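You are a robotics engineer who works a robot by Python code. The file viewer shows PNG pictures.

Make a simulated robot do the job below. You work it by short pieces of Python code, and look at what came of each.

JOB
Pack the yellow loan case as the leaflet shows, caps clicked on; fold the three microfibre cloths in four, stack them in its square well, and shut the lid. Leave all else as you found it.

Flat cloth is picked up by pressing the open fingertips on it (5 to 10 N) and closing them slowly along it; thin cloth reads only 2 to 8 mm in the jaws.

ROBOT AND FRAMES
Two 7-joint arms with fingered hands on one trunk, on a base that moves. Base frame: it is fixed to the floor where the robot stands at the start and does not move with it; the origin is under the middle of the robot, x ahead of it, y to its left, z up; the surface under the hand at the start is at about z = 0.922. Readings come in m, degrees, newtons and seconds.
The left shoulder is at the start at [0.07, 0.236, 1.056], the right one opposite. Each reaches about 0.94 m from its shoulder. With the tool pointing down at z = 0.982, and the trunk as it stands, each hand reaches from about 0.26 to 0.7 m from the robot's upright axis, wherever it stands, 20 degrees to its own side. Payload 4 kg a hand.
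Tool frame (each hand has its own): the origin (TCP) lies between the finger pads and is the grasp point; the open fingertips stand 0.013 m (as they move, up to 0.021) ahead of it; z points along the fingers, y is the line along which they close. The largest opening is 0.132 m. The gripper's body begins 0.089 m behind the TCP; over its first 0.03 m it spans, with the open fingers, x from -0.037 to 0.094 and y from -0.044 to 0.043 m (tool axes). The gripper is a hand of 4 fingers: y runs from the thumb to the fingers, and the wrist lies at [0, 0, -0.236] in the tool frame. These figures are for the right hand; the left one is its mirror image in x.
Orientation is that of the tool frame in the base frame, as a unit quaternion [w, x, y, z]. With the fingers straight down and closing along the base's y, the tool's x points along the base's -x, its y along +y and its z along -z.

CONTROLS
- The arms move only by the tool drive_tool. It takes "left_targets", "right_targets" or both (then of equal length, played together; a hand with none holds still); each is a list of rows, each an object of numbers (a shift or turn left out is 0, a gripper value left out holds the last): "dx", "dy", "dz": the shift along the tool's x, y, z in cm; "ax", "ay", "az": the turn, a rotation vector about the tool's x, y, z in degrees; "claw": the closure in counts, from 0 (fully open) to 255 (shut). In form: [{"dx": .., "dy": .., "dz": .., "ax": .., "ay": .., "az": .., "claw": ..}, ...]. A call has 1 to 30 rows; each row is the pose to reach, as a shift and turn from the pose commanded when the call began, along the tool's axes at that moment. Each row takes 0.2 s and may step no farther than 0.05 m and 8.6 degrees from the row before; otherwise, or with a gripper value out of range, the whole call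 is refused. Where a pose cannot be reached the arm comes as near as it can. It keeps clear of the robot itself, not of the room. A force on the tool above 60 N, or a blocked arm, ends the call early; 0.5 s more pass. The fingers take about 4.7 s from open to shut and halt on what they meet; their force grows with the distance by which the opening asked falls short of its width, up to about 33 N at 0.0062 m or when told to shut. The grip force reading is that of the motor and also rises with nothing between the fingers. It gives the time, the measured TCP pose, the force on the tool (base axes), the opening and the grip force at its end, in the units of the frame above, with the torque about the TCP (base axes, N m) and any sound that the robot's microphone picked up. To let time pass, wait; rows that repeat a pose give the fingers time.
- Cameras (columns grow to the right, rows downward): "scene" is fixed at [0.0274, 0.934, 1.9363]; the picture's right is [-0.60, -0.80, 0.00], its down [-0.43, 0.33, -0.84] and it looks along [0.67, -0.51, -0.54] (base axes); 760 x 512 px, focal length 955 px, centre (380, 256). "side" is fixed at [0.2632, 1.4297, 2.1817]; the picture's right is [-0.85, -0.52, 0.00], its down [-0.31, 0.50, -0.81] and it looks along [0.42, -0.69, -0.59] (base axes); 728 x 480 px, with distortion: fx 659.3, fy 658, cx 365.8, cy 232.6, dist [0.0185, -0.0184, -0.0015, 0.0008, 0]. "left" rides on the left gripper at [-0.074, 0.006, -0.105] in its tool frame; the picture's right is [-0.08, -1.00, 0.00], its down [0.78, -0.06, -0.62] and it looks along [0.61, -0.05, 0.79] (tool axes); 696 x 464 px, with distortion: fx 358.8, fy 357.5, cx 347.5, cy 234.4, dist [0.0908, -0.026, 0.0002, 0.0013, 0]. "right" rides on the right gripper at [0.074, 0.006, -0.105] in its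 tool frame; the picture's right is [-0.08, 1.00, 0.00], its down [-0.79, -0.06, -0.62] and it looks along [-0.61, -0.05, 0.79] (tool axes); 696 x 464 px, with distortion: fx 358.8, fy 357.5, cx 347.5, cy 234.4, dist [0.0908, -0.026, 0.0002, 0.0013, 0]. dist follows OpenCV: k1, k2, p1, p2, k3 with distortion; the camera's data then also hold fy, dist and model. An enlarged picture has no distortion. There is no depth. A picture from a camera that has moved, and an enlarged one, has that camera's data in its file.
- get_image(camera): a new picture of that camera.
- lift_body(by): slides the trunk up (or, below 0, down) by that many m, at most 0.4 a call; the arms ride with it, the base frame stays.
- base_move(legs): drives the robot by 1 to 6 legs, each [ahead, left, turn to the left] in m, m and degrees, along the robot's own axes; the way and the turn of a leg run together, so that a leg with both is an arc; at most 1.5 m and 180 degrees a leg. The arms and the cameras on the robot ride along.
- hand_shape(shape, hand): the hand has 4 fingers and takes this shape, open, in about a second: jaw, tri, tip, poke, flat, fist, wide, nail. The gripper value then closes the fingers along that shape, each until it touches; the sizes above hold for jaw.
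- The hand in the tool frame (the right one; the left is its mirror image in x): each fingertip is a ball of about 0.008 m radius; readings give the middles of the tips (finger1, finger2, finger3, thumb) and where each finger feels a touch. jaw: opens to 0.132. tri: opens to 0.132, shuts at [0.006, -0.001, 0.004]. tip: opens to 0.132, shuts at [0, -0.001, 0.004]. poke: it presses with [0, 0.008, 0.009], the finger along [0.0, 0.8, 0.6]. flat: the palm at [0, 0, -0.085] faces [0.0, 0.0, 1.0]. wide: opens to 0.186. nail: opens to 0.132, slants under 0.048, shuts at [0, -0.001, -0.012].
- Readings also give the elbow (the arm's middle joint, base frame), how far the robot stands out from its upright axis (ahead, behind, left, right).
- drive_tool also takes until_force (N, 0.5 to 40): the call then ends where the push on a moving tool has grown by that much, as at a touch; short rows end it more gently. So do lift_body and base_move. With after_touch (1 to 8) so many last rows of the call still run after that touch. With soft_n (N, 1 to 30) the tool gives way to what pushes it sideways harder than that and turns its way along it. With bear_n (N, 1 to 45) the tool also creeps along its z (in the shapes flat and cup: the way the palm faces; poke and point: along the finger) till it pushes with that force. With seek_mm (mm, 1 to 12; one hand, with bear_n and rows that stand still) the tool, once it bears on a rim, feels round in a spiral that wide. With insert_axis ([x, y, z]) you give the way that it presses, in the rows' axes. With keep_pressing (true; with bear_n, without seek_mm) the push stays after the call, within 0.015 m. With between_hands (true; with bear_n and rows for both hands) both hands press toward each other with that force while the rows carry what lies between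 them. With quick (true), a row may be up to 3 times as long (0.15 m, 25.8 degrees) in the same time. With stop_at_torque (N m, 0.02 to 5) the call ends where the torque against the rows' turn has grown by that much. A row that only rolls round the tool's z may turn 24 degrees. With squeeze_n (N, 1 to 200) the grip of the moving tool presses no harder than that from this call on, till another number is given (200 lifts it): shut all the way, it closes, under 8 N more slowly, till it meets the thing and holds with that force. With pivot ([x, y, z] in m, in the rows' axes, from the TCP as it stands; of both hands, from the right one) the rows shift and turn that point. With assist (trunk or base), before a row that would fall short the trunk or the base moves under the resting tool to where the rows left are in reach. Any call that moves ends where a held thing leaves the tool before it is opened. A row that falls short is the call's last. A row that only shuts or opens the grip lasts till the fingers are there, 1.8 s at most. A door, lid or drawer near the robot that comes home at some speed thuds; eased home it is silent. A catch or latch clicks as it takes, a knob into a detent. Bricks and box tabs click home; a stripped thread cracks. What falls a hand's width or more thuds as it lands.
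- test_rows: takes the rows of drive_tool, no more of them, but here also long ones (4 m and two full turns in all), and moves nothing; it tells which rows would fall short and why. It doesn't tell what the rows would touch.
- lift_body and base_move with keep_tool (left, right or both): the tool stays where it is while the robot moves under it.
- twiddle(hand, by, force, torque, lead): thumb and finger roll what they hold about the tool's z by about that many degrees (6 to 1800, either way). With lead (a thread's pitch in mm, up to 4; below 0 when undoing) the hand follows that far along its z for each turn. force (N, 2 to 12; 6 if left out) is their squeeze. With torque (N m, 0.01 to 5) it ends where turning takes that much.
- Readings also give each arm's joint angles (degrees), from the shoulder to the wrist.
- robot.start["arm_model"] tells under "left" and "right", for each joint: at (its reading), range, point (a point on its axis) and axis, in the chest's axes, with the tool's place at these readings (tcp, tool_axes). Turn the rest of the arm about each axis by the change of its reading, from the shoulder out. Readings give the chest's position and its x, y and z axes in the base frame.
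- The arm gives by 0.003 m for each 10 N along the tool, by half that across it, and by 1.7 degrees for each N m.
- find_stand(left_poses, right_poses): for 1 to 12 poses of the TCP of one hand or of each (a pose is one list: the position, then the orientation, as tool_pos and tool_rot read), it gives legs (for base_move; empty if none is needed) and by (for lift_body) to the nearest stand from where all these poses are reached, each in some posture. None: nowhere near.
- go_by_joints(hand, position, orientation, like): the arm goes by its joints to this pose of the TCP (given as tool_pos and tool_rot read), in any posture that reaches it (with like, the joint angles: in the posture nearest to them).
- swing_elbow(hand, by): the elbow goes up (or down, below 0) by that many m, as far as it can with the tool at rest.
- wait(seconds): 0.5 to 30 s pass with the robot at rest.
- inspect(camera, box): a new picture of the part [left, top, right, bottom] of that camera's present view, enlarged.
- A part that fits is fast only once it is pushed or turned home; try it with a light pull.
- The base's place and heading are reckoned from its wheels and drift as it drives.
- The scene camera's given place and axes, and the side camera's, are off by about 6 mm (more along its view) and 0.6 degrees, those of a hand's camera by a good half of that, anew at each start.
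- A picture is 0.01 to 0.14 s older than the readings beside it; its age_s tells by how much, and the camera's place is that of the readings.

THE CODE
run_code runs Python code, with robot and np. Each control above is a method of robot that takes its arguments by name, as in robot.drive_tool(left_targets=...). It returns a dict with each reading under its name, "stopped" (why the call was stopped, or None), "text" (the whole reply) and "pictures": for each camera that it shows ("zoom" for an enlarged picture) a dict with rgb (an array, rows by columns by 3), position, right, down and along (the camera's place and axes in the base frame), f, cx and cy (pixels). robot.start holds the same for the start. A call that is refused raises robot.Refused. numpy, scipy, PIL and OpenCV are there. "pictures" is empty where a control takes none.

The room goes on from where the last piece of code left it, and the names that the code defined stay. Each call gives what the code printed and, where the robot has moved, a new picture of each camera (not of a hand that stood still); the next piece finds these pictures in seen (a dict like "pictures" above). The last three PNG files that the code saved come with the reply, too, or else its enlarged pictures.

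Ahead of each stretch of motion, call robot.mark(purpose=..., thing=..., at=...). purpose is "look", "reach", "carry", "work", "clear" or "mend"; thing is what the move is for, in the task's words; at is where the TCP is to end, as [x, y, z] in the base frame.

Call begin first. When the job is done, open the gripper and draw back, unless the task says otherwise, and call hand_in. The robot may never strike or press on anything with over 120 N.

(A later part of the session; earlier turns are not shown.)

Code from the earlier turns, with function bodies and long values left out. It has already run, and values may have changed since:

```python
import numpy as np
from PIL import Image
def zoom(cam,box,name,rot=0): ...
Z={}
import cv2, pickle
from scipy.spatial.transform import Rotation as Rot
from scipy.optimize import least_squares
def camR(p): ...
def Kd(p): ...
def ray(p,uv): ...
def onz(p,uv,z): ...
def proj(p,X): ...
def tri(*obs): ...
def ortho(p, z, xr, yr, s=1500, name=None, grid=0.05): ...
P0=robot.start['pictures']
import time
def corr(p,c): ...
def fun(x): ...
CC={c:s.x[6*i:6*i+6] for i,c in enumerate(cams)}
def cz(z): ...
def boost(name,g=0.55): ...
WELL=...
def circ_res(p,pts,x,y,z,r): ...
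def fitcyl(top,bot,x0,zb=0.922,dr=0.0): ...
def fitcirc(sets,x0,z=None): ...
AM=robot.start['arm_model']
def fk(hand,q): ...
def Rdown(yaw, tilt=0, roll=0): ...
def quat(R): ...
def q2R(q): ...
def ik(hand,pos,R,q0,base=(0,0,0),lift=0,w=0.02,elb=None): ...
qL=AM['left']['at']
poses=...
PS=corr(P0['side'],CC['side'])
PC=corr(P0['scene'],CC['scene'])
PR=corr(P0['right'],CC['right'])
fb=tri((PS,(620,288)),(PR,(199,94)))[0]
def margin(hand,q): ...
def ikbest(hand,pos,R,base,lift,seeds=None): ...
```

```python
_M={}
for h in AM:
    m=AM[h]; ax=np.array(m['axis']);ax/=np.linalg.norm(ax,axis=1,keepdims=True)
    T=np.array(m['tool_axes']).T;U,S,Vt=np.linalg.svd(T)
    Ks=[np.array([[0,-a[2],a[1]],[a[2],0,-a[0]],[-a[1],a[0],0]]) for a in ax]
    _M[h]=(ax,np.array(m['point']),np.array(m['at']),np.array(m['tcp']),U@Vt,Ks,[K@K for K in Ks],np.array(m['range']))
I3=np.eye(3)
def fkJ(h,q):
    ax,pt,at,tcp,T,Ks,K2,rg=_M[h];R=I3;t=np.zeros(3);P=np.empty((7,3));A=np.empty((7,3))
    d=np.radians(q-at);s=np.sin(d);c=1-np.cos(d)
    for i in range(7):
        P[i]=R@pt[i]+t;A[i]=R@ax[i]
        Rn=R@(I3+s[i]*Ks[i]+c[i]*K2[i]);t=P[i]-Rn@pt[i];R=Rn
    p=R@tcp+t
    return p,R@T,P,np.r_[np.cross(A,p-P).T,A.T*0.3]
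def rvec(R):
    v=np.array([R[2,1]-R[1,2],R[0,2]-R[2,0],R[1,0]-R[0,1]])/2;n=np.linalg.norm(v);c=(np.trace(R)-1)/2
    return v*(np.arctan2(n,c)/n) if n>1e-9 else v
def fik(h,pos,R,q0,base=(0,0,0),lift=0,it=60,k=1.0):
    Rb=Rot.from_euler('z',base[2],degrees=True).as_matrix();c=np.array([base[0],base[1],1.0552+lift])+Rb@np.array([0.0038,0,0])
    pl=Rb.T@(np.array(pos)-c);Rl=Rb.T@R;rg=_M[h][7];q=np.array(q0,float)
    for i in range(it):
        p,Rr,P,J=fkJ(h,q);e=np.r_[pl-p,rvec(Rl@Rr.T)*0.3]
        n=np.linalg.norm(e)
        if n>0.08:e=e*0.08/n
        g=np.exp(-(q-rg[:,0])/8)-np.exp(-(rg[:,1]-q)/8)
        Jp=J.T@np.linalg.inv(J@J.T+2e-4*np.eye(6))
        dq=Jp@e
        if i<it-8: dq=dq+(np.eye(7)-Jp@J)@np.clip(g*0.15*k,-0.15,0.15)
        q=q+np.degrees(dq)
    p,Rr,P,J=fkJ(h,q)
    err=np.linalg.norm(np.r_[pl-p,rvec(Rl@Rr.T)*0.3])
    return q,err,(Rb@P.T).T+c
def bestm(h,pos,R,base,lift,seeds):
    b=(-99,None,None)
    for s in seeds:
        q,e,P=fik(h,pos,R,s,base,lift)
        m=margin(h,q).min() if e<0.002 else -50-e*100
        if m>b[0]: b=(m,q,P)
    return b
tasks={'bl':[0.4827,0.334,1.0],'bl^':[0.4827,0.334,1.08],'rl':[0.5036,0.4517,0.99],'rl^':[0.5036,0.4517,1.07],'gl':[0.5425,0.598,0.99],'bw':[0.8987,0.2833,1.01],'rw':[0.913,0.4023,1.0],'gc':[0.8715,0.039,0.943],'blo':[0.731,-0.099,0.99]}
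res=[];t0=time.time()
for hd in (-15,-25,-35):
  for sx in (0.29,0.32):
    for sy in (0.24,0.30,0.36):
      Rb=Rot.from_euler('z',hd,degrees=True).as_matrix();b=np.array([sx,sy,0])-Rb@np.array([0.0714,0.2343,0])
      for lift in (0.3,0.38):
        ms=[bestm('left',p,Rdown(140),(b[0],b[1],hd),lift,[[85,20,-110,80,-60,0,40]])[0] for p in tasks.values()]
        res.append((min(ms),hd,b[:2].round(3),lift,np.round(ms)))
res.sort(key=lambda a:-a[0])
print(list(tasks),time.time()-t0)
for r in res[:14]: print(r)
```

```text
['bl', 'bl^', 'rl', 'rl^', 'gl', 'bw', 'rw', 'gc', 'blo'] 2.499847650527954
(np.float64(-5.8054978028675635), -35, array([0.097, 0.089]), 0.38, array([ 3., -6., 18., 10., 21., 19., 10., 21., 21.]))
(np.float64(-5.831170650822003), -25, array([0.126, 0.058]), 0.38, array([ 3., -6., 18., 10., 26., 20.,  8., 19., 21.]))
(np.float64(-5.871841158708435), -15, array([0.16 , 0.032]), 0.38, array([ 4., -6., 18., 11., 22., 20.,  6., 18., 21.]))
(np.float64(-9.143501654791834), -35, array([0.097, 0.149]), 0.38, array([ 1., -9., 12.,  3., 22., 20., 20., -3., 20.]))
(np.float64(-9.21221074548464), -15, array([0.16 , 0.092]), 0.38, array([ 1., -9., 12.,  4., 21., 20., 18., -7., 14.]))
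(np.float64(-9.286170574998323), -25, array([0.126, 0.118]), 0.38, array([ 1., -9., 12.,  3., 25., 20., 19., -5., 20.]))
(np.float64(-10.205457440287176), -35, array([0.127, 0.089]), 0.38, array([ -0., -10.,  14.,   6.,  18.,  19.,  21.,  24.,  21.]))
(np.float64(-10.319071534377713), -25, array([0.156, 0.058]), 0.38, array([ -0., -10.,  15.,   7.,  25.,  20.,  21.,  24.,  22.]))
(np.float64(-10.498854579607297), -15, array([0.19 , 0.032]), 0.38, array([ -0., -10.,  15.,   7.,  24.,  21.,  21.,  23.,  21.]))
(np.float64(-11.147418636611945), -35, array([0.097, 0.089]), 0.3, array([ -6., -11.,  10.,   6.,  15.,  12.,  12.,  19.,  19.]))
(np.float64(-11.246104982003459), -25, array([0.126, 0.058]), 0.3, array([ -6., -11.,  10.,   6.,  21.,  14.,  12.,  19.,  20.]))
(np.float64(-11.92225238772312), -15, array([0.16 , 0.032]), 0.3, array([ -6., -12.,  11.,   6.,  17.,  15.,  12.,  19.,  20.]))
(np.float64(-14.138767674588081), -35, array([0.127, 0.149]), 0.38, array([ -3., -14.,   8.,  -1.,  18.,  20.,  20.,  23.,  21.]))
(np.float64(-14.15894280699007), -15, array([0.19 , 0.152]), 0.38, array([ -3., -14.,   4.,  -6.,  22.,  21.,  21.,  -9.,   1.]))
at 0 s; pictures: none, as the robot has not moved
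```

```python
from scipy.spatial.transform import Slerp
from scipy.ndimage import gaussian_filter1d
S=dict(robot.start); PIC=dict(robot.start['pictures']); CMD={}; CLAW={'left':0,'right':0}; LOG=[]
def meas(h): return np.array(S[h+'_tool_pos'],float),q2R(S[h+'_tool_rot'])
def sync(*hs):
    for h in hs or ('left','right'): CMD[h]=meas(h)
sync()
def upd(r):
    for k,v in r.items():
        if k not in('pictures',): S[k]=v
    for k,v in r.get('pictures',{}).items(): PIC[k]=v
    LOG.append({k:v for k,v in r.items() if k!='pictures'})
    return r
def yawof(R):
    y=R[:,1]; return np.degrees(np.arctan2(-y[0],y[1]))
def st(*hs):
    print('t',S['clock'],'stopped:',S.get('stopped'),'base',S['robot x, y, heading'],'chest z',S['chest position'][2])
    for h in hs or ('left','right'):
        p,R=meas(h)
        print(h,'pos',p,'yaw %.1f'%yawof(R),'z',R[:,2].round(3),'F',S[h+'_wrist_force'],'T',S[h+'_ft_torque'],'w',S[h+'_width'],'g',S[h+'_gripper_force'],'\n   q',S[h+'_joint angles'],'elb',S[h+'_elbow'],'\n   tips',S[h+'_fingertips'])
def claw(w): return float(np.clip(255*(1-w/0.132),0,255))
def W(pos=None,R=None,c=None): return (None if pos is None else np.array(pos,float),R,c)
def _dense(h,wps,cost=None):
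    p,R=CMD[h];c=CLAW[h];K=[(p,R,c)]
    for a,b,d in wps:
        p=p if a is None else a;R=R if b is None else b;c=c if d is None else d;K.append((p,R,c))
    return K
def _costs(K,v,w):
    return np.array([max(np.linalg.norm(b[0]-a[0])/v,np.degrees(np.linalg.norm(rvec(a[1].T@b[1])))/w,abs(b[2]-a[2])/14,1e-3) for a,b in zip(K[:-1],K[1:])])
def plan(wd,v=0.04,w=7.5,smooth=0.7,ease=True,n=None):
    Ks={h:_dense(h,x) for h,x in wd.items()}
    cs={h:_costs(K,v,w) for h,K in Ks.items()}
    if len({len(c) for c in cs.values()})==1:
        m=np.max(list(cs.values()),0);cs={h:m for h in cs}
    tot=max(c.sum() for c in cs.values())
    ramp=min(1.5,tot/2) if ease else 0
    N=n or max(1,int(np.ceil(tot+ramp-1e-6)))
    tt=np.linspace(0,1,401);a=ramp/N
    vel=np.minimum(1,np.minimum(tt,1-tt)/a) if a>0 else np.ones_like(tt)
    cum=np.r_[0,np.cumsum((vel[1:]+vel[:-1])/2)];cum/=cum[-1]
    u=np.interp(np.arange(1,N+1)/N,tt,cum)
    out={}
    for h,K in Ks.items():
        k=np.r_[0,np.cumsum(cs[h])];k/=k[-1]
        g=np.linspace(0,1,801)
        P=np.stack([np.interp(g,k,[x[0][i] for x in K]) for i in range(3)],1)
        if smooth>0 and len(K)>2:
            sg=smooth/max(tot,1)*800;pad=799
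            Pp=np.r_[2*P[0]-P[pad:0:-1],P,2*P[-1]-P[-2:-pad-2:-1]]
            P=gaussian_filter1d(Pp,sg,axis=0)[pad:-pad]
        pos=np.stack([np.interp(u,g,P[:,i]) for i in range(3)],1);pos[-1]=K[-1][0]
        Rs=Slerp(k,Rot.from_matrix([x[1] for x in K]))(np.clip(u,0,1)).as_matrix()
        cl=np.interp(u,k,[x[2] for x in K])
        out[h]=list(zip(pos,Rs,cl))
    return out
def rowsof(h,seq,c0=None):
    p0,R0=CMD[h];rows=[]
    for p,R,c in seq:
        d=R0.T@(p-p0)*100;a=np.degrees(Rot.from_matrix(R0.T@R).as_rotvec())
        r=dict(dx=d[0],dy=d[1],dz=d[2],ax=a[0],ay=a[1],az=a[2])
        if abs(c-CLAW[h])>1e-6 or any('claw' in x for x in rows): r['claw']=c
        rows.append({k:round(float(x),4) for k,x in r.items()})
    return rows
def play(seqs,hold=0,**kw):
    seqs={h:list(s)+[s[-1]]*hold for h,s in seqs.items()}
    N=len(next(iter(seqs.values())));nch=int(np.ceil(N/30));L=int(np.ceil(N/nch))
    for i in range(0,N,L):
        a={h+'_targets':rowsof(h,s[i:i+L]) for h,s in seqs.items()}
        r=upd(robot.drive_tool(**a,**kw))
        for h,s in seqs.items():
            e=s[min(i+L,N)-1];CMD[h]=(e[0],e[1]);CLAW[h]=e[2]
        if r['stopped'] or 'bear_n' in kw or 'soft_n' in kw or 'assist' in kw: sync(*seqs)
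        else:
            for h in seqs:
                dd=np.linalg.norm(meas(h)[0]-CMD[h][0])
                if dd>0.004: print('!! %s off its aim by %.4f'%(h,dd))
        if r['stopped']: print('STOPPED:',r['stopped']);break
    return r
def move(left=None,right=None,v=0.04,w=7.5,smooth=0.7,ease=True,n=None,hold=0,test=False,**kw):
    wd={h:x for h,x in (('left',left),('right',right)) if x}
    sq=plan(wd,v,w,smooth,ease,n)
    if test:
        N=len(next(iter(sq.values())));idx=np.unique(np.linspace(0,N-1,min(N,30)).round().astype(int))
        r=robot.test_rows(**{h+'_targets':rowsof(h,[s[i] for i in idx]) for h,s in sq.items()});print(N,'rows:',r['text']);return r
    return play(sq,hold,**kw)
def grip(h,c,n=1,**kw):
    r=upd(robot.drive_tool(**{h+'_targets':[{'claw':float(c)}]*n},**kw));CLAW[h]=c
    if r['stopped']: print('STOPPED:',r['stopped']);sync(h)
    return r
def mark(purpose,thing,at): robot.mark(purpose=purpose,thing=thing,at=[round(float(a),4) for a in at])
tgt=[0.4825,0.3355,1.006]
wp=[W([0.434,0.338,1.0],None,claw(0.12)),W(tgt,Rdown(0),claw(0.095))]
move(left=wp,v=0.02,test=True)
mark('reach','blue lens',tgt)
r=move(left=wp,v=0.02);print(r['text']);st('left')
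```

```text
7 rows: every row is in reach
left fingertips at the last pose, as now bent (base frame): [[0.504, 0.408, 1.002], [0.481, 0.408, 1.002], [0.458, 0.408, 1.002], [0.481, 0.258, 1.003]]
clock: 2.6
left_tool_pos: [0.4811, 0.3342, 1.0066]
left_tool_rot: [0.0, -0.002, 1.0, 0.0]
left_wrist_force: [0.1, 0.0, 0.3]
left_ft_torque: [-0.02, 0.04, 0.0]
left_width: 0.0935
left_gripper_force: 0.1
left_shape: jaw
left_fingertips: [[-0.0225, 0.0551, 0.0054], [0.0002, 0.0549, 0.005], [0.0228, 0.0552, 0.0056], [-0.0003, -0.057, 0.0034]]
left_joint angles: [-17.0, 146.6, 26.4, 103.8, -69.9, 50.1, -133.9]
left_elbow: [0.184, 0.4149, 1.3319]
right_tool_pos: [0.3348, -0.004, 1.2898]
right_tool_rot: [-0.002, -0.004, 1.0, -0.001]
right_wrist_force: [0.1, 0.1, 0.1]
right_ft_torque: [-0.02, 0.02, 0.0]
right_width: 0.1319
right_gripper_force: 0.1
right_shape: jaw
right_fingertips: [[0.0231, 0.0734, 0.0046], [0.0, 0.0742, 0.0045], [-0.0226, 0.0746, 0.0048], [-0.0002, -0.0757, 0.0046]]
right_joint angles: [164.6, 10.4, -121.3, 73.2, 47.8, 115.2, -168.2]
right_elbow: [0.177, -0.2721, 1.3849]
left joints allow a turn about the tool's z of: [30.0, -310.0]
trunk travel left (down, up): [-0.535, 0.405]
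robot x, y, heading: [-0.0014, 0.0009, -0.0]
stands out: [0.58, 0.29, 0.5, 0.36]
chest position: [0.0025, 0.001, 1.0551]
chest axes: [[1.0, 0.0, -0.0024], [0.0, 1.0, -0.001], [0.0024, 0.001, 1.0]]
t 2.6 stopped: None base [-0.0014, 0.0009, -0.0] chest z 1.0551
left pos [0.4811 0.3342 1.0066] yaw 0.2 z [ 0.  0. -1.] F [0.1, 0.0, 0.3] T [-0.02, 0.04, 0.0] w 0.0935 g 0.1 
   q [-17.0, 146.6, 26.4, 103.8, -69.9, 50.1, -133.9] elb [0.184, 0.4149, 1.3319] 
   tips [[-0.0225, 0.0551, 0.0054], [0.0002, 0.0549, 0.005], [0.0228, 0.0552, 0.0056], [-0.0003, -0.057, 0.0034]]
at 3 s; pictures: scene, left, side
```

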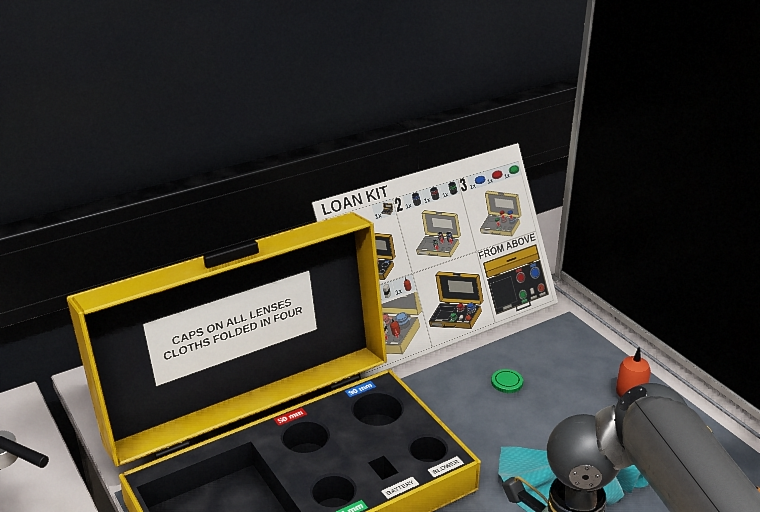

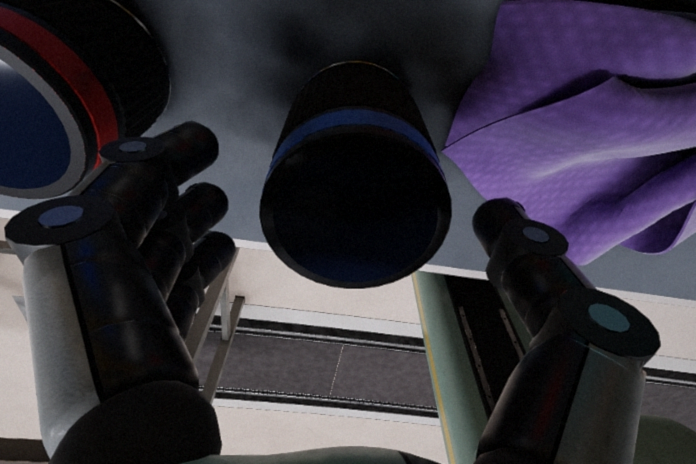

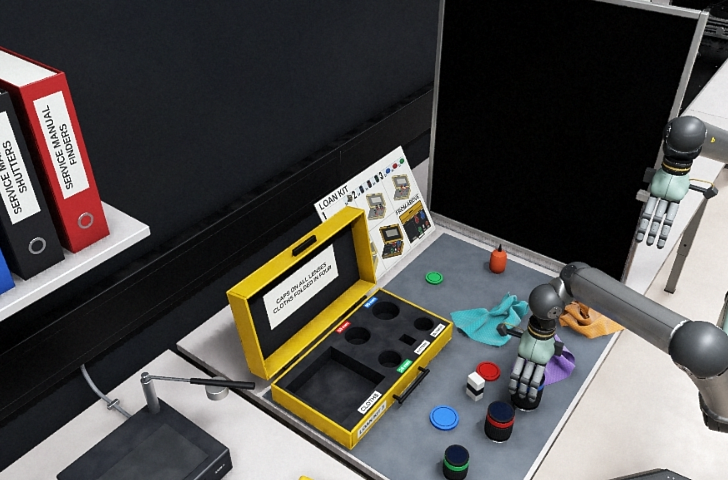

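```python
def tips(h):
    p,R=meas(h); return p+np.array(S[h+'_fingertips'])@R.T
def circle(c,z,r,n=72):
    a=np.linspace(0,2*np.pi,n);return np.c_[c[0]+r*np.cos(a),c[1]+r*np.sin(a),np.full(n,z)]
def overlay(p,name,curves=(),pts=(),balls=(),g=0.6,sc=1.5,rot=0):
    im=((p['rgb']/255.)**g*255).astype(np.uint8);im=cv2.resize(im,None,fx=sc,fy=sc,interpolation=cv2.INTER_CUBIC)
    f=lambda X:np.round(((proj(p,X)+0.5)*sc-0.5)*16).astype(np.int32)
    for c in curves: cv2.polylines(im,[f(np.array(c))],False,(0,255,0),1,cv2.LINE_AA,4)
    for X in pts: cv2.circle(im,tuple(int(a) for a in f(np.array(X))),40,(255,0,0),-1,cv2.LINE_AA,4)
    for X in balls:
        d=np.array(X)-p['position'];D=np.linalg.norm(d);d/=D;a=np.cross(d,[1,0.3,0]);a/=np.linalg.norm(a);b=np.cross(d,a);t=np.linspace(0,6.3,30)
        cv2.polylines(im,[f(X+0.008*(np.outer(np.cos(t),a)+np.outer(np.sin(t),b)))],False,(255,255,0),1,cv2.LINE_AA,4)
    I=Image.fromarray(im)
    if rot: I=I.rotate(rot)
    I.save(name)
pl=PIC['left']
print(fitcirc([(pl,[(261,210),(275,255),(310,281),(355,289),(410,274),(445,235),(451,200),(430,155),(355,124),(285,158)]),(P0['left'],[(356,100),(362,145),(400,195),(470,215),(560,195),(640,130),(688,50),(378,10)])],[0.48,0.33,0.033,1.012]))
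overlay(pl,'o1.png',[circle([0.4825,0.3355],1.012,0.032),circle([0.4825,0.3355],0.922,0.032),circle([0.5036,0.4517],0.997,0.029)],balls=tips('left'),g=0.5)
```

```text
(array([0.5022, 0.3697, 0.    , 1.0926]), array([-0., -0., -0., -0., -0., -0., -0., -0., -0., -0., -0., -0., -0., -0., -0., -0., -0., -0.]))
at 3 s; pictures: o1.png
```

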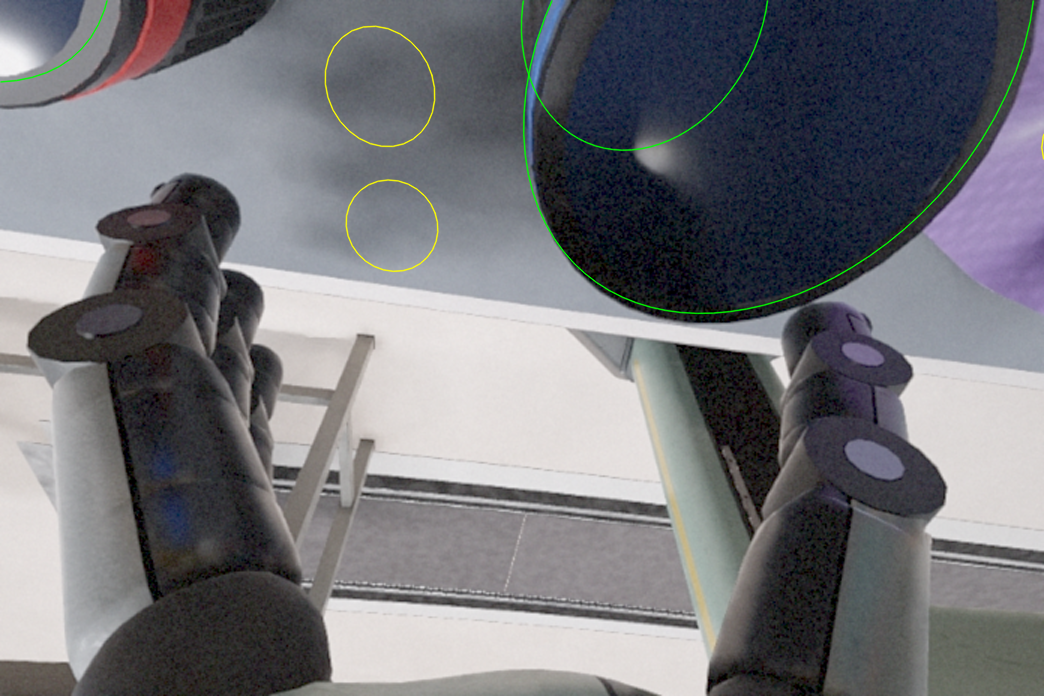

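```python
print(seen.keys(), r['pictures'].keys())
def pic(c): 
    p=robot.get_image(camera=c)['pictures'][c]
    return corr(p,CC[c]) if c in('scene','side') else p
pl=pic('left');PL1=pl
print(fitcirc([(pl,[(261,210),(275,255),(310,281),(355,289),(410,274),(445,235),(451,200),(430,155),(355,124),(285,158)]),(P0['left'],[(356,100),(362,145),(400,195),(470,215),(560,195),(640,130),(688,50),(378,10)])],[0.48,0.33,0.033,1.012]))
overlay(pl,'o1.png',[circle([0.4825,0.3355],1.012,0.032),circle([0.4825,0.3355],0.922,0.032),circle([0.5036,0.4517],0.997,0.029)],balls=tips('left'),g=0.5)
```

```text
dict_keys(['scene', 'right', 'left', 'side']) dict_keys([])
(array([0.4789, 0.3307, 0.0347, 1.0064]), array([-1.2,  0. ,  0.6,  0.3, -0.1, -0.8, -0.6,  0.3,  1.5, -0.9,  0.1,  0.5,  0.3, -0.5,  0.4, -0.1,  0.3, -0.1]))
at 3 s; pictures: o1.png
```

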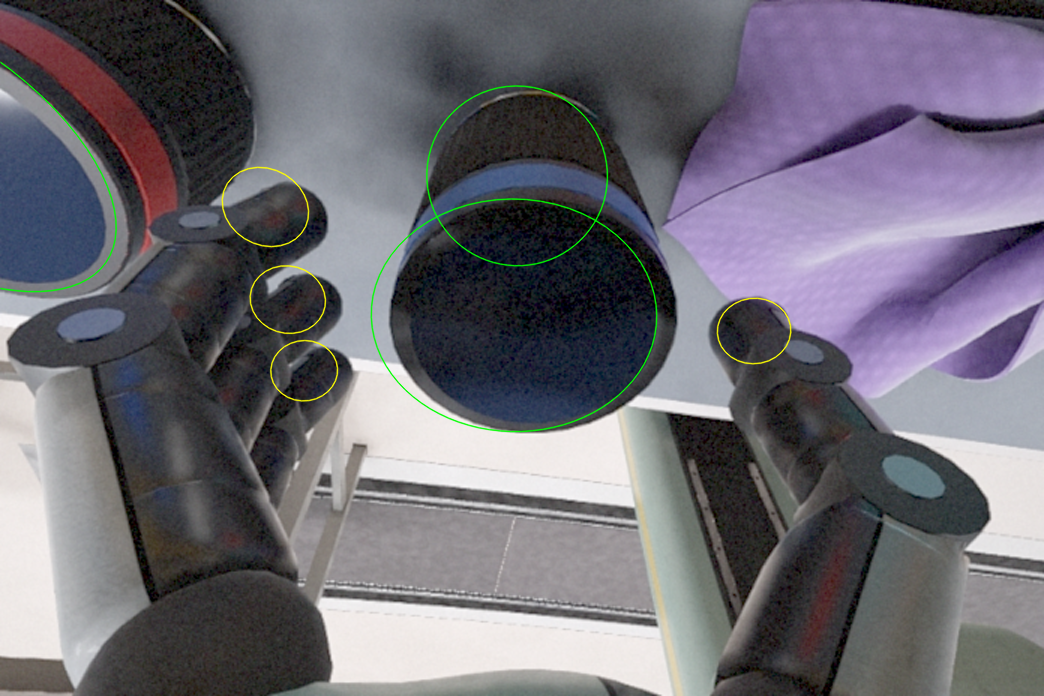

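```python
mark('reach','blue lens',[0.4815,0.3335,1.001])
move(left=[W([0.4815,0.3335,1.001],None,claw(0.078))],n=3)
r=grip('left',255,squeeze_n=20);print(r['text']);st('left')
```

```text
clock: 6.0
left_tool_pos: [0.4802, 0.3322, 1.0023]
left_tool_rot: [0.0, -0.002, 1.0, 0.0]
left_wrist_force: [-0.5, -1.0, 0.3]
left_mean force: [0.23, 0.27, 0.21]
left_ft_torque: [-0.08, 0.04, -0.01]
left_width: 0.0557
left_gripper_force: 20.0
left_shape: jaw
left_fingertips: [[-0.0232, 0.0351, 0.0051], [0.0004, 0.0399, 0.0051], [0.0217, 0.0298, 0.0052], [0.0002, -0.0387, 0.0029]]
left_touch: [[-0.0214, 0.0304, 0.0043], [-0.0002, 0.0334, 0.0045], [0.0198, 0.0246, 0.0053], [-0.0005, -0.0335, 0.0031]]
left_joint angles: [-17.3, 146.2, 26.7, 104.6, -69.5, 49.5, -133.0]
left_elbow: [0.185, 0.417, 1.3301]
right_tool_pos: [0.3345, -0.0041, 1.2898]
right_tool_rot: [-0.002, -0.004, 1.0, 0.0]
right_wrist_force: [0.2, 0.0, 0.1]
right_mean force: [0.16, 0.0, 0.15]
right_ft_torque: [0.0, 0.03, 0.0]
right_width: 0.1319
right_gripper_force: 0.1
right_shape: jaw
right_fingertips: [[0.0231, 0.0734, 0.0046], [0.0, 0.0742, 0.0045], [-0.0226, 0.0746, 0.0048], [-0.0002, -0.0757, 0.0046]]
right_joint angles: [164.6, 10.4, -121.3, 73.2, 47.8, 115.2, -168.2]
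right_elbow: [0.177, -0.2721, 1.3849]
left joints allow a turn about the tool's z of: [40.0, -310.0]
trunk travel left (down, up): [-0.535, 0.405]
robot x, y, heading: [-0.0014, 0.0009, -0.0]
stands out: [0.58, 0.29, 0.5, 0.36]
chest position: [0.0025, 0.0009, 1.0551]
chest axes: [[1.0, -0.0001, -0.0024], [0.0001, 1.0, -0.0008], [0.0024, 0.0008, 1.0]]
t 6.0 stopped: None base [-0.0014, 0.0009, -0.0] chest z 1.0551
left pos [0.4802 0.3322 1.0023] yaw 0.2 z [ 0.  0. -1.] F [-0.5, -1.0, 0.3] T [-0.08, 0.04, -0.01] w 0.0557 g 20.0 
   q [-17.3, 146.2, 26.7, 104.6, -69.5, 49.5, -133.0] elb [0.185, 0.417, 1.3301] 
   tips [[-0.0232, 0.0351, 0.0051], [0.0004, 0.0399, 0.0051], [0.0217, 0.0298, 0.0052], [0.0002, -0.0387, 0.0029]]
at 6 s; pictures: scene, left, side
```

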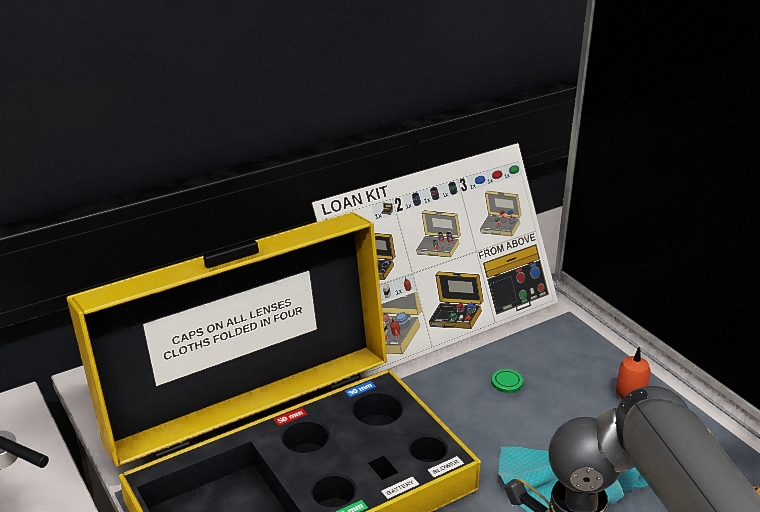

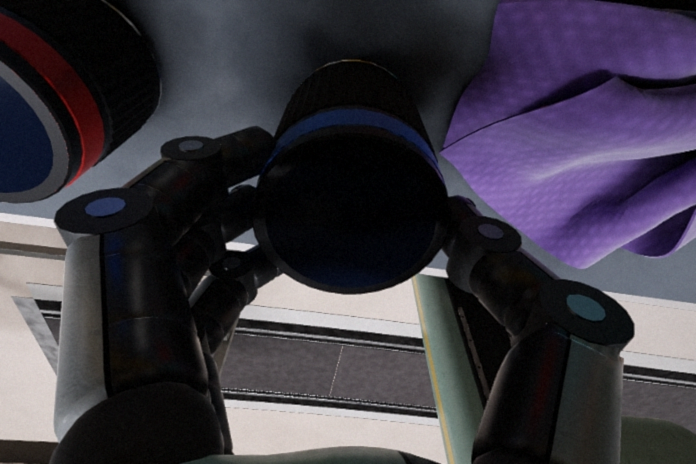

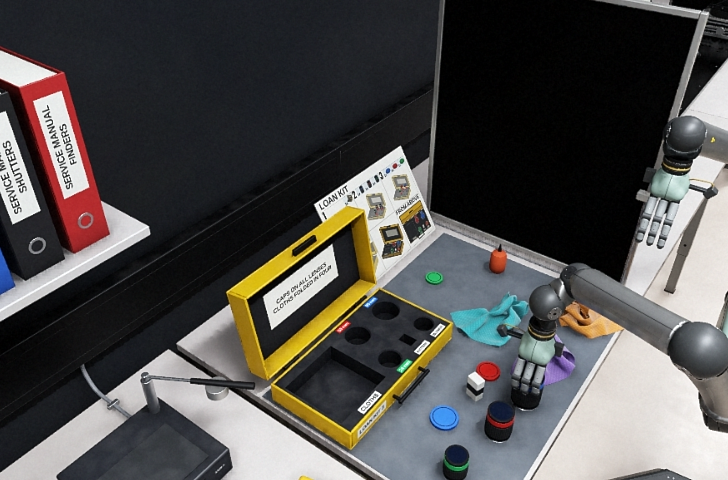

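```python
def touchcirc(h,r=None):
    T=np.array([t for t in S[h+'_touch'] if t is not None and len(t)==3],float)
    s=least_squares(lambda v:(np.hypot(T[:,0]-v[0],T[:,1]-v[1])-(v[2] if r is None else r))*1000,[0,0,0.03] if r is None else [0,0]);return s.x,s.fun.round(1)
print(touchcirc('left'))
BASE=(0.131,0.115,-30)
tasks2={'rl':[0.5036,0.4517,0.99],'rl^':[0.5036,0.4517,1.07],'gl':[0.5425,0.598,0.99],'bw':[0.8987,0.2833,1.01],'bw^':[0.8987,0.2833,1.09],'rw':[0.913,0.4023,1.0],'gw':[0.8022,0.4295,1.0],'bc':[0.6232,0.4842,0.935],'rc':[0.592,0.2965,0.935],'gc':[0.8715,0.039,0.935],'bat':[0.5925,0.38,0.98],'blo':[0.731,-0.099,0.98]}
for lift in (0.38,0.33):
  for k,p in tasks2.items():
    m,q,P=bestm('left',p,Rdown(140),BASE,lift,[[85,20,-110,80,-60,0,40]])
    print(lift,k,round(m),q.round(),P[3].round(2))
mark('carry','blue lens',[0.48,0.332,1.37])
r=upd(robot.lift_body(by=0.37));sync();st()
```

```text
(array([-0.0047,  0.0003,  0.0341]), array([ 0.4, -0.7,  0.4, -0.1]))
0.38 rl 11 [  76.  119. -116.  133.  -56.  -19.   -3.] [0.34 0.63 1.46]
0.38 rl^ 3 [ 63. 126. -92. 141. -63.  -8.   3.] [0.32 0.62 1.51]
0.38 gl 23 [  75.  124. -112.  109.  -55.   -3.  -27.] [0.32 0.63 1.47]
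0.38 bw 20 [  92.   50. -123.   56.  -64.   18.   -0.] [0.65 0.37 1.43]
0.38 bw^ 14 [ 105.   51. -128.   62.  -70.   21.    1.] [0.64 0.39 1.48]
0.38 rw 21 [  87.   54. -123.   41.  -63.   25.  -16.] [0.64 0.4  1.41]
0.38 gw 19 [  94.   79. -119.   80.  -65.    5.   -8.] [0.56 0.52 1.43]
0.38 bc 29 [  77.  102. -118.  107.  -50.   -9.   -8.] [0.44 0.6  1.43]
0.38 rc 22 [  77.   80. -117.  122.  -56.  -22.   26.] [0.55 0.53 1.4 ]
0.38 gc 20 [  79.   13. -127.   27.  -59.   28.   15.] [0.63 0.16 1.35]
0.38 bat 19 [  82.   98. -115.  125.  -62.  -17.   12.] [0.47 0.59 1.43]
0.38 blo 21 [  88.   10. -119.   60.  -63.   13.   43.] [0.63 0.14 1.41]
0.33 rl 5 [  70.  123. -102.  139.  -62.  -13.    1.] [0.33 0.63 1.44]
0.33 rl^ -1 [ 56. 132. -78. 145. -64.   1.   6.] [0.3  0.61 1.51]
0.33 gl 19 [  69.  128. -102.  114.  -59.    1.  -25.] [0.3  0.63 1.45]
0.33 bw 16 [ 100.   51. -126.   60.  -68.   19.    1.] [0.64 0.38 1.41]
0.33 bw^ 10 [ 112.   51. -132.   63.  -74.   24.    0.] [0.63 0.39 1.46]
0.33 rw 15 [  96.   56. -126.   46.  -69.   24.  -17.] [0.63 0.41 1.39]
0.33 gw 11 [ 105.   81. -122.   83.  -73.    5.   -8.] [0.55 0.53 1.39]
0.33 bc 22 [  82.  107. -112.  112.  -62.   -8.   -8.] [0.41 0.61 1.39]
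0.33 rc 16 [  86.   84. -117.  128.  -65.  -19.   30.] [0.54 0.55 1.37]
0.33 gc 21 [  86.   19. -123.   40.  -63.   23.   17.] [0.64 0.19 1.35]
0.33 bat 12 [  80.  102. -103.  130.  -72.  -12.   16.] [0.45 0.6  1.39]
0.33 blo 20 [  95.   12. -121.   66.  -64.   16.   47.] [0.63 0.15 1.4 ]
t 11.0 stopped: None base [-0.0014, 0.0009, -0.0] chest z 1.425
left pos [0.4817 0.3335 1.3708] yaw 0.2 z [-0.002 -0.002 -1.   ] F [0.3, -0.4, -3.7] T [0.04, 0.07, -0.01] w 0.0555 g 20.2 
   q [-17.5, 145.8, 27.2, 104.6, -70.1, 49.2, -133.1] elb [0.1859, 0.4189, 1.6992] 
   tips [[-0.023, 0.0348, 0.0054], [0.0004, 0.0399, 0.0051], [0.0217, 0.0298, 0.0052], [0.0002, -0.0387, 0.0029]]
right pos [ 0.3357 -0.003   1.6588] yaw 0.5 z [-0.004 -0.002 -1.   ] F [-0.3, 0.0, 0.0] T [0.0, -0.06, 0.0] w 0.1319 g 0.2 
   q [164.7, 10.5, -121.4, 73.4, 48.1, 115.1, -168.0] elb [0.177, -0.2721, 1.755] 
   tips [[0.0231, 0.0734, 0.0046], [0.0, 0.0742, 0.0045], [-0.0226, 0.0746, 0.0048], [-0.0002, -0.0757, 0.0046]]
at 11 s; pictures: scene, right, left, side
```

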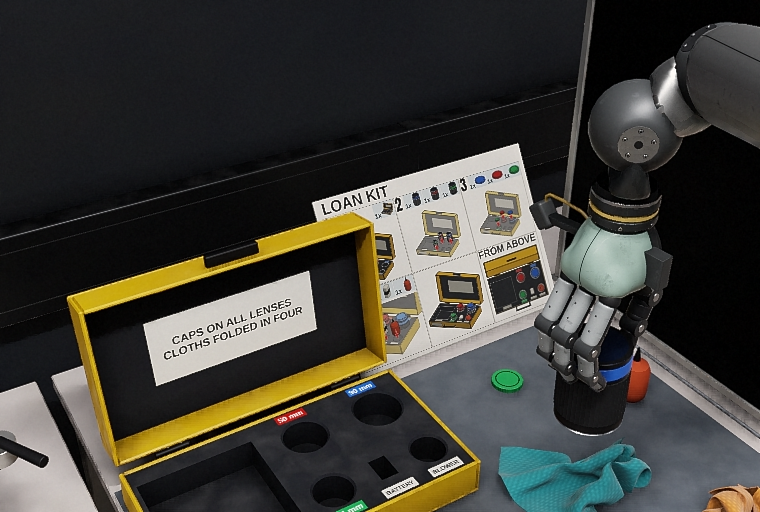

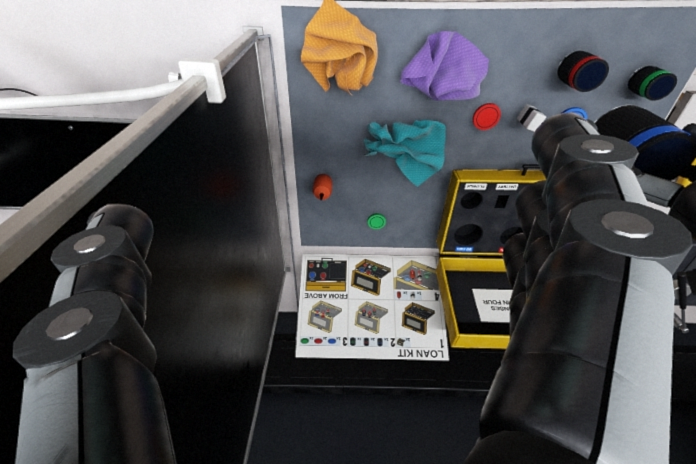

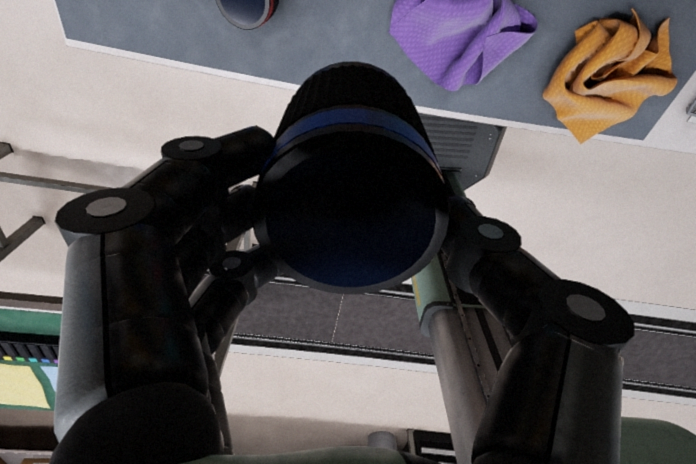

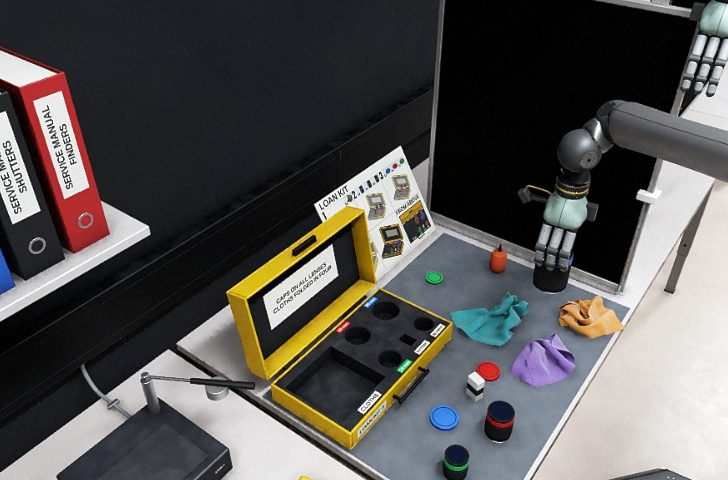

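```python
PR2=pic('right');PL2=pic('left');PS2=pic('side')
Z['lf']=zoom('right',[290,248,460,362],'z1.png',180)
Z['cl']=zoom('right',[290,0,560,190],'z2.png',180)
Z['cl2']=zoom('left',[380,0,696,190],'z3.png')
print('clip',tri((PS2,(650,196)),(PR2,(203,82))))
```

```text
clip (array([ 0.3881, -0.2015,  1.2481]), array([0.0011, 0.0011]))
at 11 s; pictures: z1.png, z2.png, z3.png
```

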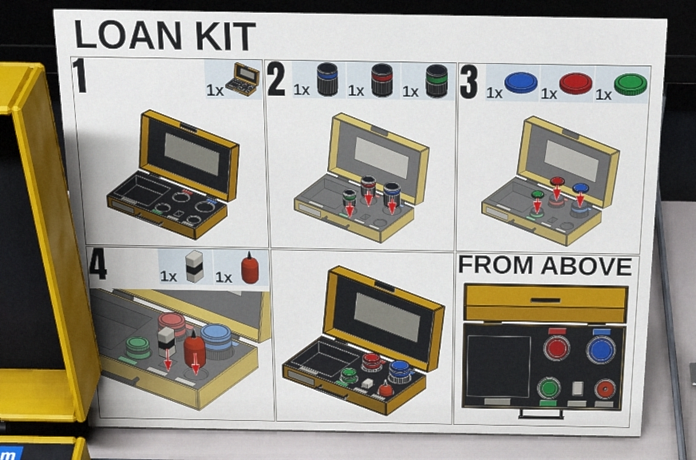

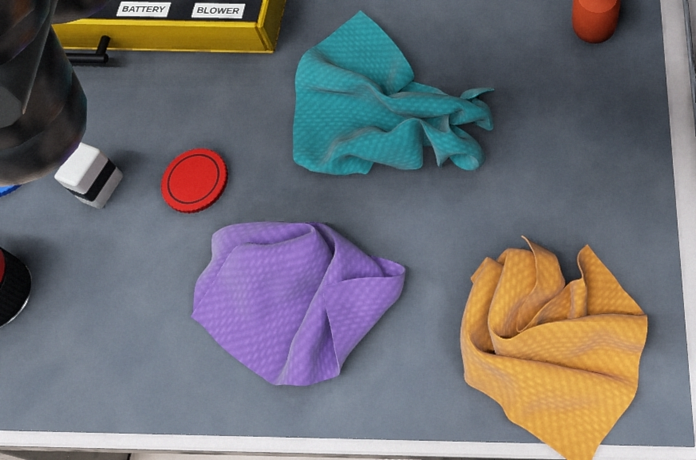

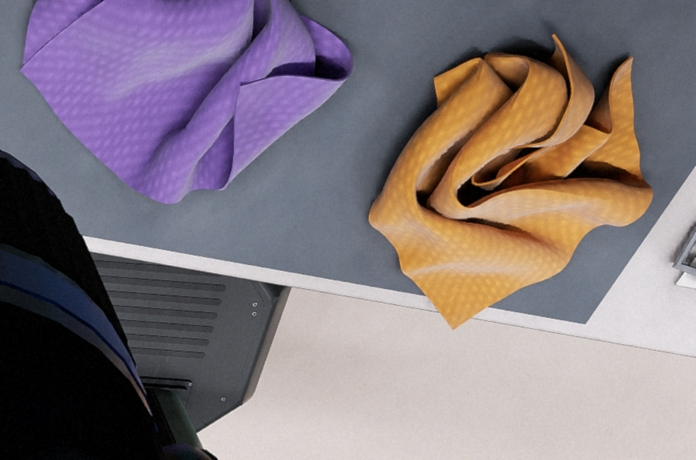

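```python
def leg_to(x,y,hd):
    bx,by,bh=S['robot x, y, heading'];a=np.radians(bh);d=np.array([[np.cos(a),np.sin(a)],[-np.sin(a),np.cos(a)]])@np.array([x-bx,y-by]);th=np.radians(hd-bh)
    if abs(th)>1e-3:
        V=np.array([[np.sin(th),-(1-np.cos(th))],[1-np.cos(th),np.sin(th)]])/th;d=np.linalg.solve(V,d)
    return [round(float(d[0]),4),round(float(d[1]),4),round(float(hd-bh),2)]
lg=leg_to(0.128,0.112,-30);print(lg)
mark('carry','blue lens',[0.712,0.16,1.37])
r=upd(robot.base_move(legs=[lg]));sync();print(r['text'])
```

```text
[0.0973, 0.1424, -30.0]
clock: 13.5
left_tool_pos: [0.7156, 0.1553, 1.3704]
left_tool_rot: [-0.002, 0.261, 0.965, -0.001]
left_wrist_force: [-0.4, 0.0, -4.0]
left_ft_torque: [0.02, -0.05, 0.0]
left_width: 0.0555
left_gripper_force: 19.7
left_shape: jaw
left_fingertips: [[-0.023, 0.0348, 0.0054], [0.0004, 0.0399, 0.0051], [0.0217, 0.0298, 0.0052], [0.0002, -0.0387, 0.0029]]
left_touch: [[-0.0214, 0.0301, 0.0053], [-0.0005, 0.0341, 0.0052], [0.0197, 0.024, 0.0051], [0.0002, -0.0332, 0.0029]]
left_joint angles: [-17.5, 145.9, 27.1, 104.5, -70.1, 49.3, -133.2]
left_elbow: [0.5011, 0.3779, 1.699]
right_tool_pos: [0.4207, -0.0615, 1.6585]
right_tool_rot: [-0.003, 0.258, 0.966, -0.001]
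right_wrist_force: [-0.1, 0.2, 0.1]
right_ft_torque: [-0.03, -0.03, 0.0]
right_width: 0.1319
right_gripper_force: 0.1
right_shape: jaw
right_fingertips: [[0.0231, 0.0734, 0.0046], [0.0, 0.0742, 0.0045], [-0.0226, 0.0746, 0.0048], [-0.0002, -0.0757, 0.0046]]
right_joint angles: [164.6, 10.4, -121.3, 73.3, 47.9, 115.2, -168.0]
right_elbow: [0.1451, -0.214, 1.7551]
trunk travel left (down, up): [-0.905, 0.035]
robot x, y, heading: [0.1345, 0.1102, -30.4]
stands out: [0.58, 0.29, 0.51, 0.35]
chest position: [0.1365, 0.1104, 1.4253]
chest axes: [[0.8627, -0.5058, -0.0041], [0.5057, 0.8627, -0.0022], [0.0047, -0.0002, 1.0]]
at 13 s; pictures: scene, right, left, side
```

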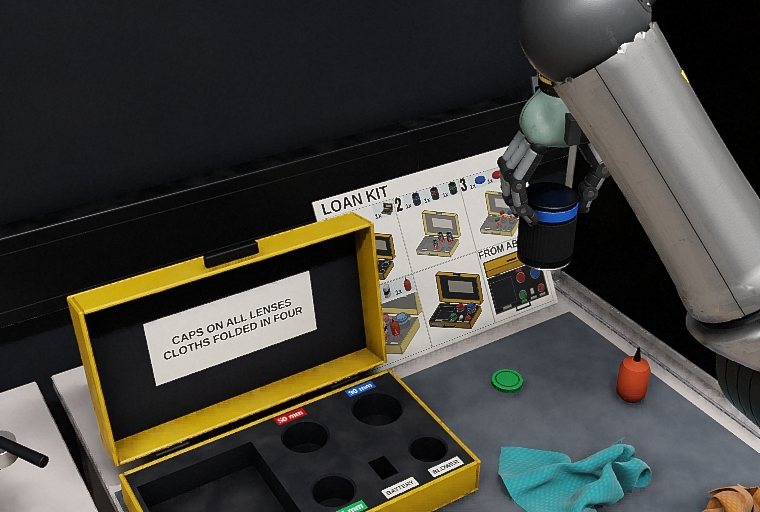

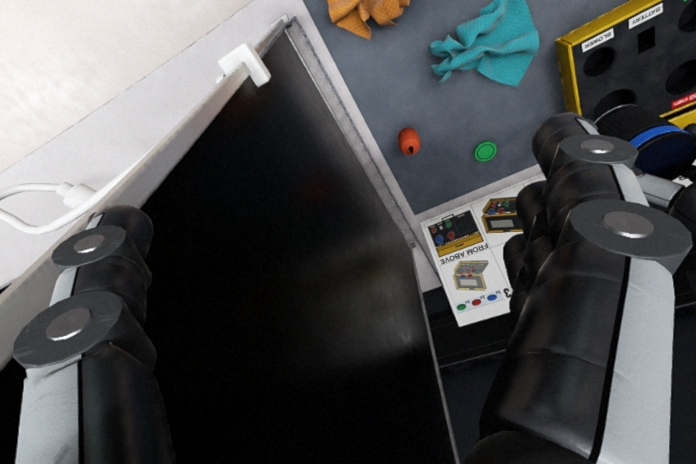

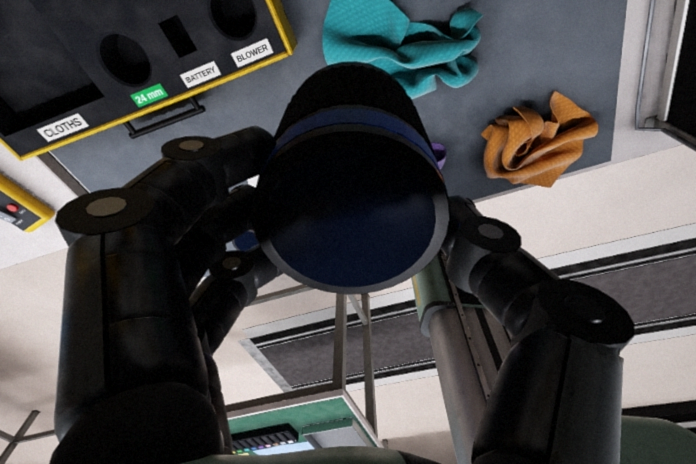

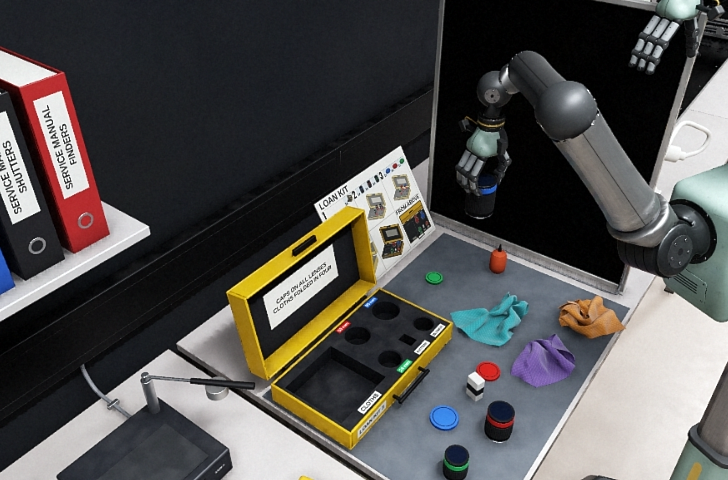

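```python
def basenow(): return tuple(S['robot x, y, heading']),S['chest position'][2]-1.0552
def fkw(h,q,base=None,lift=None):
    if base is None: base,lift=basenow()
    Rb=Rot.from_euler('z',base[2],degrees=True).as_matrix();c=np.array([base[0],base[1],1.0552+lift])+Rb@np.array([0.0038,0,0])
    p,R,P,J=fkJ(h,np.array(q,float));return Rb@p+c,Rb@R,(Rb@P.T).T+c
def jpath(h,q1,n=11):
    q0=np.array(S[h+'_joint angles'])
    for t in np.linspace(0,1,n):
        p,R,P=fkw(h,q0+(np.array(q1)-q0)*t);print('%.1f'%t,p.round(3),'z',R[:,2].round(2),'yaw %.0f'%yawof(R),'elb',P[3].round(2),'wr',P[5].round(2))
b,l=basenow()
print(fkw('left',S['left_joint angles'])[0],meas('left')[0])
for tp in ([0.86,0.29,1.14],[0.8,0.28,1.16]):
    m,q,P=bestm('left',tp,Rdown(140),b,l,[[85,20,-110,80,-60,0,40]]);print(m,q.round());jpath('left',q)
move(left=[W([0.86,0.29,1.14],Rdown(140))],test=True)
```

```text
[0.715  0.1528 1.375 ] [0.7156 0.1553 1.3704]
8.00376232071622 [ 120.   59. -134.   78.  -76.   18.    6.]
0.0 [0.715 0.153 1.375] z [ 0. -0. -1.] yaw -30 elb [0.51 0.38 1.7 ] wr [0.71 0.15 1.61]
0.1 [0.757 0.257 1.396] z [ 0.09 -0.11 -0.99] yaw -0 elb [0.47 0.45 1.68] wr [0.74 0.28 1.63]
0.2 [0.772 0.349 1.378] z [ 0.14 -0.22 -0.97] yaw 28 elb [0.45 0.52 1.64] wr [0.74 0.4  1.61]
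0.3 [0.774 0.406 1.327] z [ 0.15 -0.33 -0.93] yaw 54 elb [0.44 0.56 1.59] wr [0.74 0.48 1.55]
0.4 [0.771 0.421 1.258] z [ 0.11 -0.42 -0.9 ] yaw 75 elb [0.44 0.58 1.53] wr [0.74 0.52 1.47]
0.5 [0.77  0.399 1.189] z [ 0.04 -0.49 -0.87] yaw 90 elb [0.46 0.59 1.47] wr [0.76 0.52 1.4 ]
0.6 [0.771 0.355 1.135] z [-0.04 -0.51 -0.86] yaw 99 elb [0.5  0.57 1.43] wr [0.78 0.48 1.34]
0.7 [0.775 0.308 1.1  ] z [-0.12 -0.47 -0.87] yaw 107 elb [0.54 0.54 1.42] wr [0.8  0.42 1.31]
0.8 [0.789 0.275 1.087] z [-0.15 -0.37 -0.92] yaw 117 elb [0.58 0.51 1.42] wr [0.83 0.36 1.3 ]
0.9 [0.817 0.267 1.098] z [-0.12 -0.2  -0.97] yaw 128 elb [0.61 0.47 1.46] wr [0.84 0.32 1.33]
1.0 [0.86 0.29 1.14] z [ 0.  0. -1.] yaw 140 elb [0.62 0.43 1.51] wr [0.86 0.29 1.38]
4.614718821350834 [ 130.   65. -137.   95.  -79.   15.   15.]
0.0 [0.715 0.153 1.375] z [ 0. -0. -1.] yaw -30 elb [0.51 0.38 1.7 ] wr [0.71 0.15 1.61]
0.1 [0.75  0.259 1.396] z [ 0.1  -0.09 -0.99] yaw 0 elb [0.47 0.45 1.69] wr [0.73 0.28 1.63]
0.2 [0.757 0.348 1.379] z [ 0.14 -0.19 -0.97] yaw 28 elb [0.44 0.52 1.65] wr [0.72 0.39 1.61]
0.3 [0.752 0.401 1.331] z [ 0.14 -0.29 -0.95] yaw 53 elb [0.42 0.56 1.59] wr [0.72 0.47 1.55]
0.4 [0.746 0.411 1.267] z [ 0.1  -0.39 -0.92] yaw 74 elb [0.43 0.59 1.53] wr [0.72 0.5  1.48]
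0.5 [0.741 0.384 1.206] z [ 0.03 -0.46 -0.89] yaw 88 elb [0.45 0.59 1.48] wr [0.73 0.49 1.42]
0.6 [0.739 0.338 1.159] z [-0.05 -0.49 -0.87] yaw 98 elb [0.48 0.58 1.44] wr [0.75 0.45 1.37]
0.7 [0.74  0.291 1.131] z [-0.12 -0.45 -0.89] yaw 106 elb [0.52 0.56 1.43] wr [0.77 0.4  1.34]
0.8 [0.748 0.259 1.121] z [-0.15 -0.35 -0.93] yaw 116 elb [0.56 0.53 1.43] wr [0.78 0.34 1.34]
0.9 [0.767 0.254 1.129] z [-0.11 -0.19 -0.98] yaw 127 elb [0.58 0.5  1.47] wr [0.79 0.3  1.36]
1.0 [0.8  0.28 1.16] z [ 0.  0. -1.] yaw 140 elb [0.59 0.47 1.51] wr [0.8  0.28 1.4 ]
25 rows: every row is in reach
left fingertips at the last pose, as now bent (base frame): [[0.818, 0.278, 1.136], [0.832, 0.259, 1.137], [0.857, 0.253, 1.137], [0.883, 0.32, 1.139]]
at 13 s; pictures: scene, side
```

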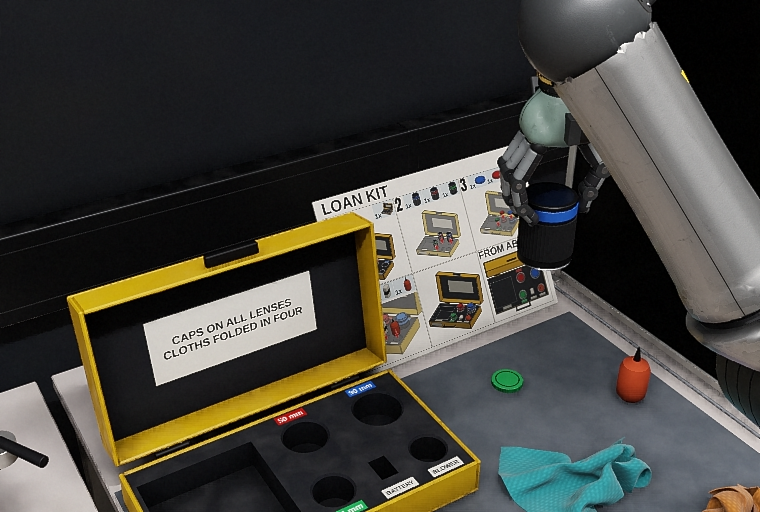

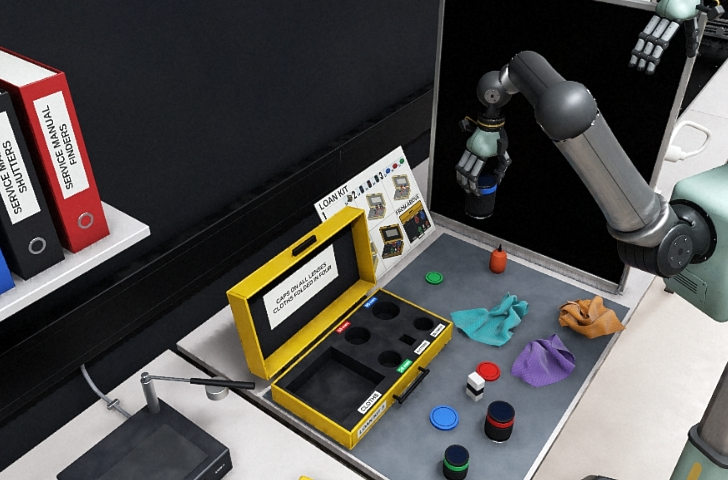

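```python
R140=Rdown(140)
def tcp_for(xy,z,R,off): 
    o=R@np.array([off[0],off[1],0]);return np.array([xy[0]-o[0],xy[1]-o[1],z])
off=touchcirc('left')[0];print(off)
hov=tcp_for(WELL['blue'],1.076,R140,off)
wp=[W(hov+[-0.01,0,0.05],R140),W(hov,R140)]
move(left=wp+[W(hov+[0,0,-0.06])],test=True)
mark('carry','blue lens',hov)
r=move(left=wp);st('left')
```

```text
[-0.0048  0.0004  0.034 ]
27 rows: every row is in reach
left fingertips at the last pose, as now bent (base frame): [[0.861, 0.269, 1.012], [0.876, 0.25, 1.013], [0.9, 0.244, 1.013], [0.926, 0.311, 1.015]]
t 19.2 stopped: None base [0.1344, 0.1102, -30.4] chest z 1.4254
left pos [0.9005 0.281  1.0773] yaw 140.0 z [ 0.003  0.003 -1.   ] F [0.2, 0.1, -3.9] T [-0.02, 0.02, 0.01] w 0.0555 g 19.8 
   q [-65.5, 132.5, 30.3, 67.7, -56.5, 29.6, 10.9] elb [0.636, 0.3711, 1.5029] 
   tips [[-0.0229, 0.0349, 0.0047], [0.0004, 0.0399, 0.0051], [0.0217, 0.0298, 0.0052], [0.0002, -0.0387, 0.0029]]
at 19 s; pictures: scene, left, side
```

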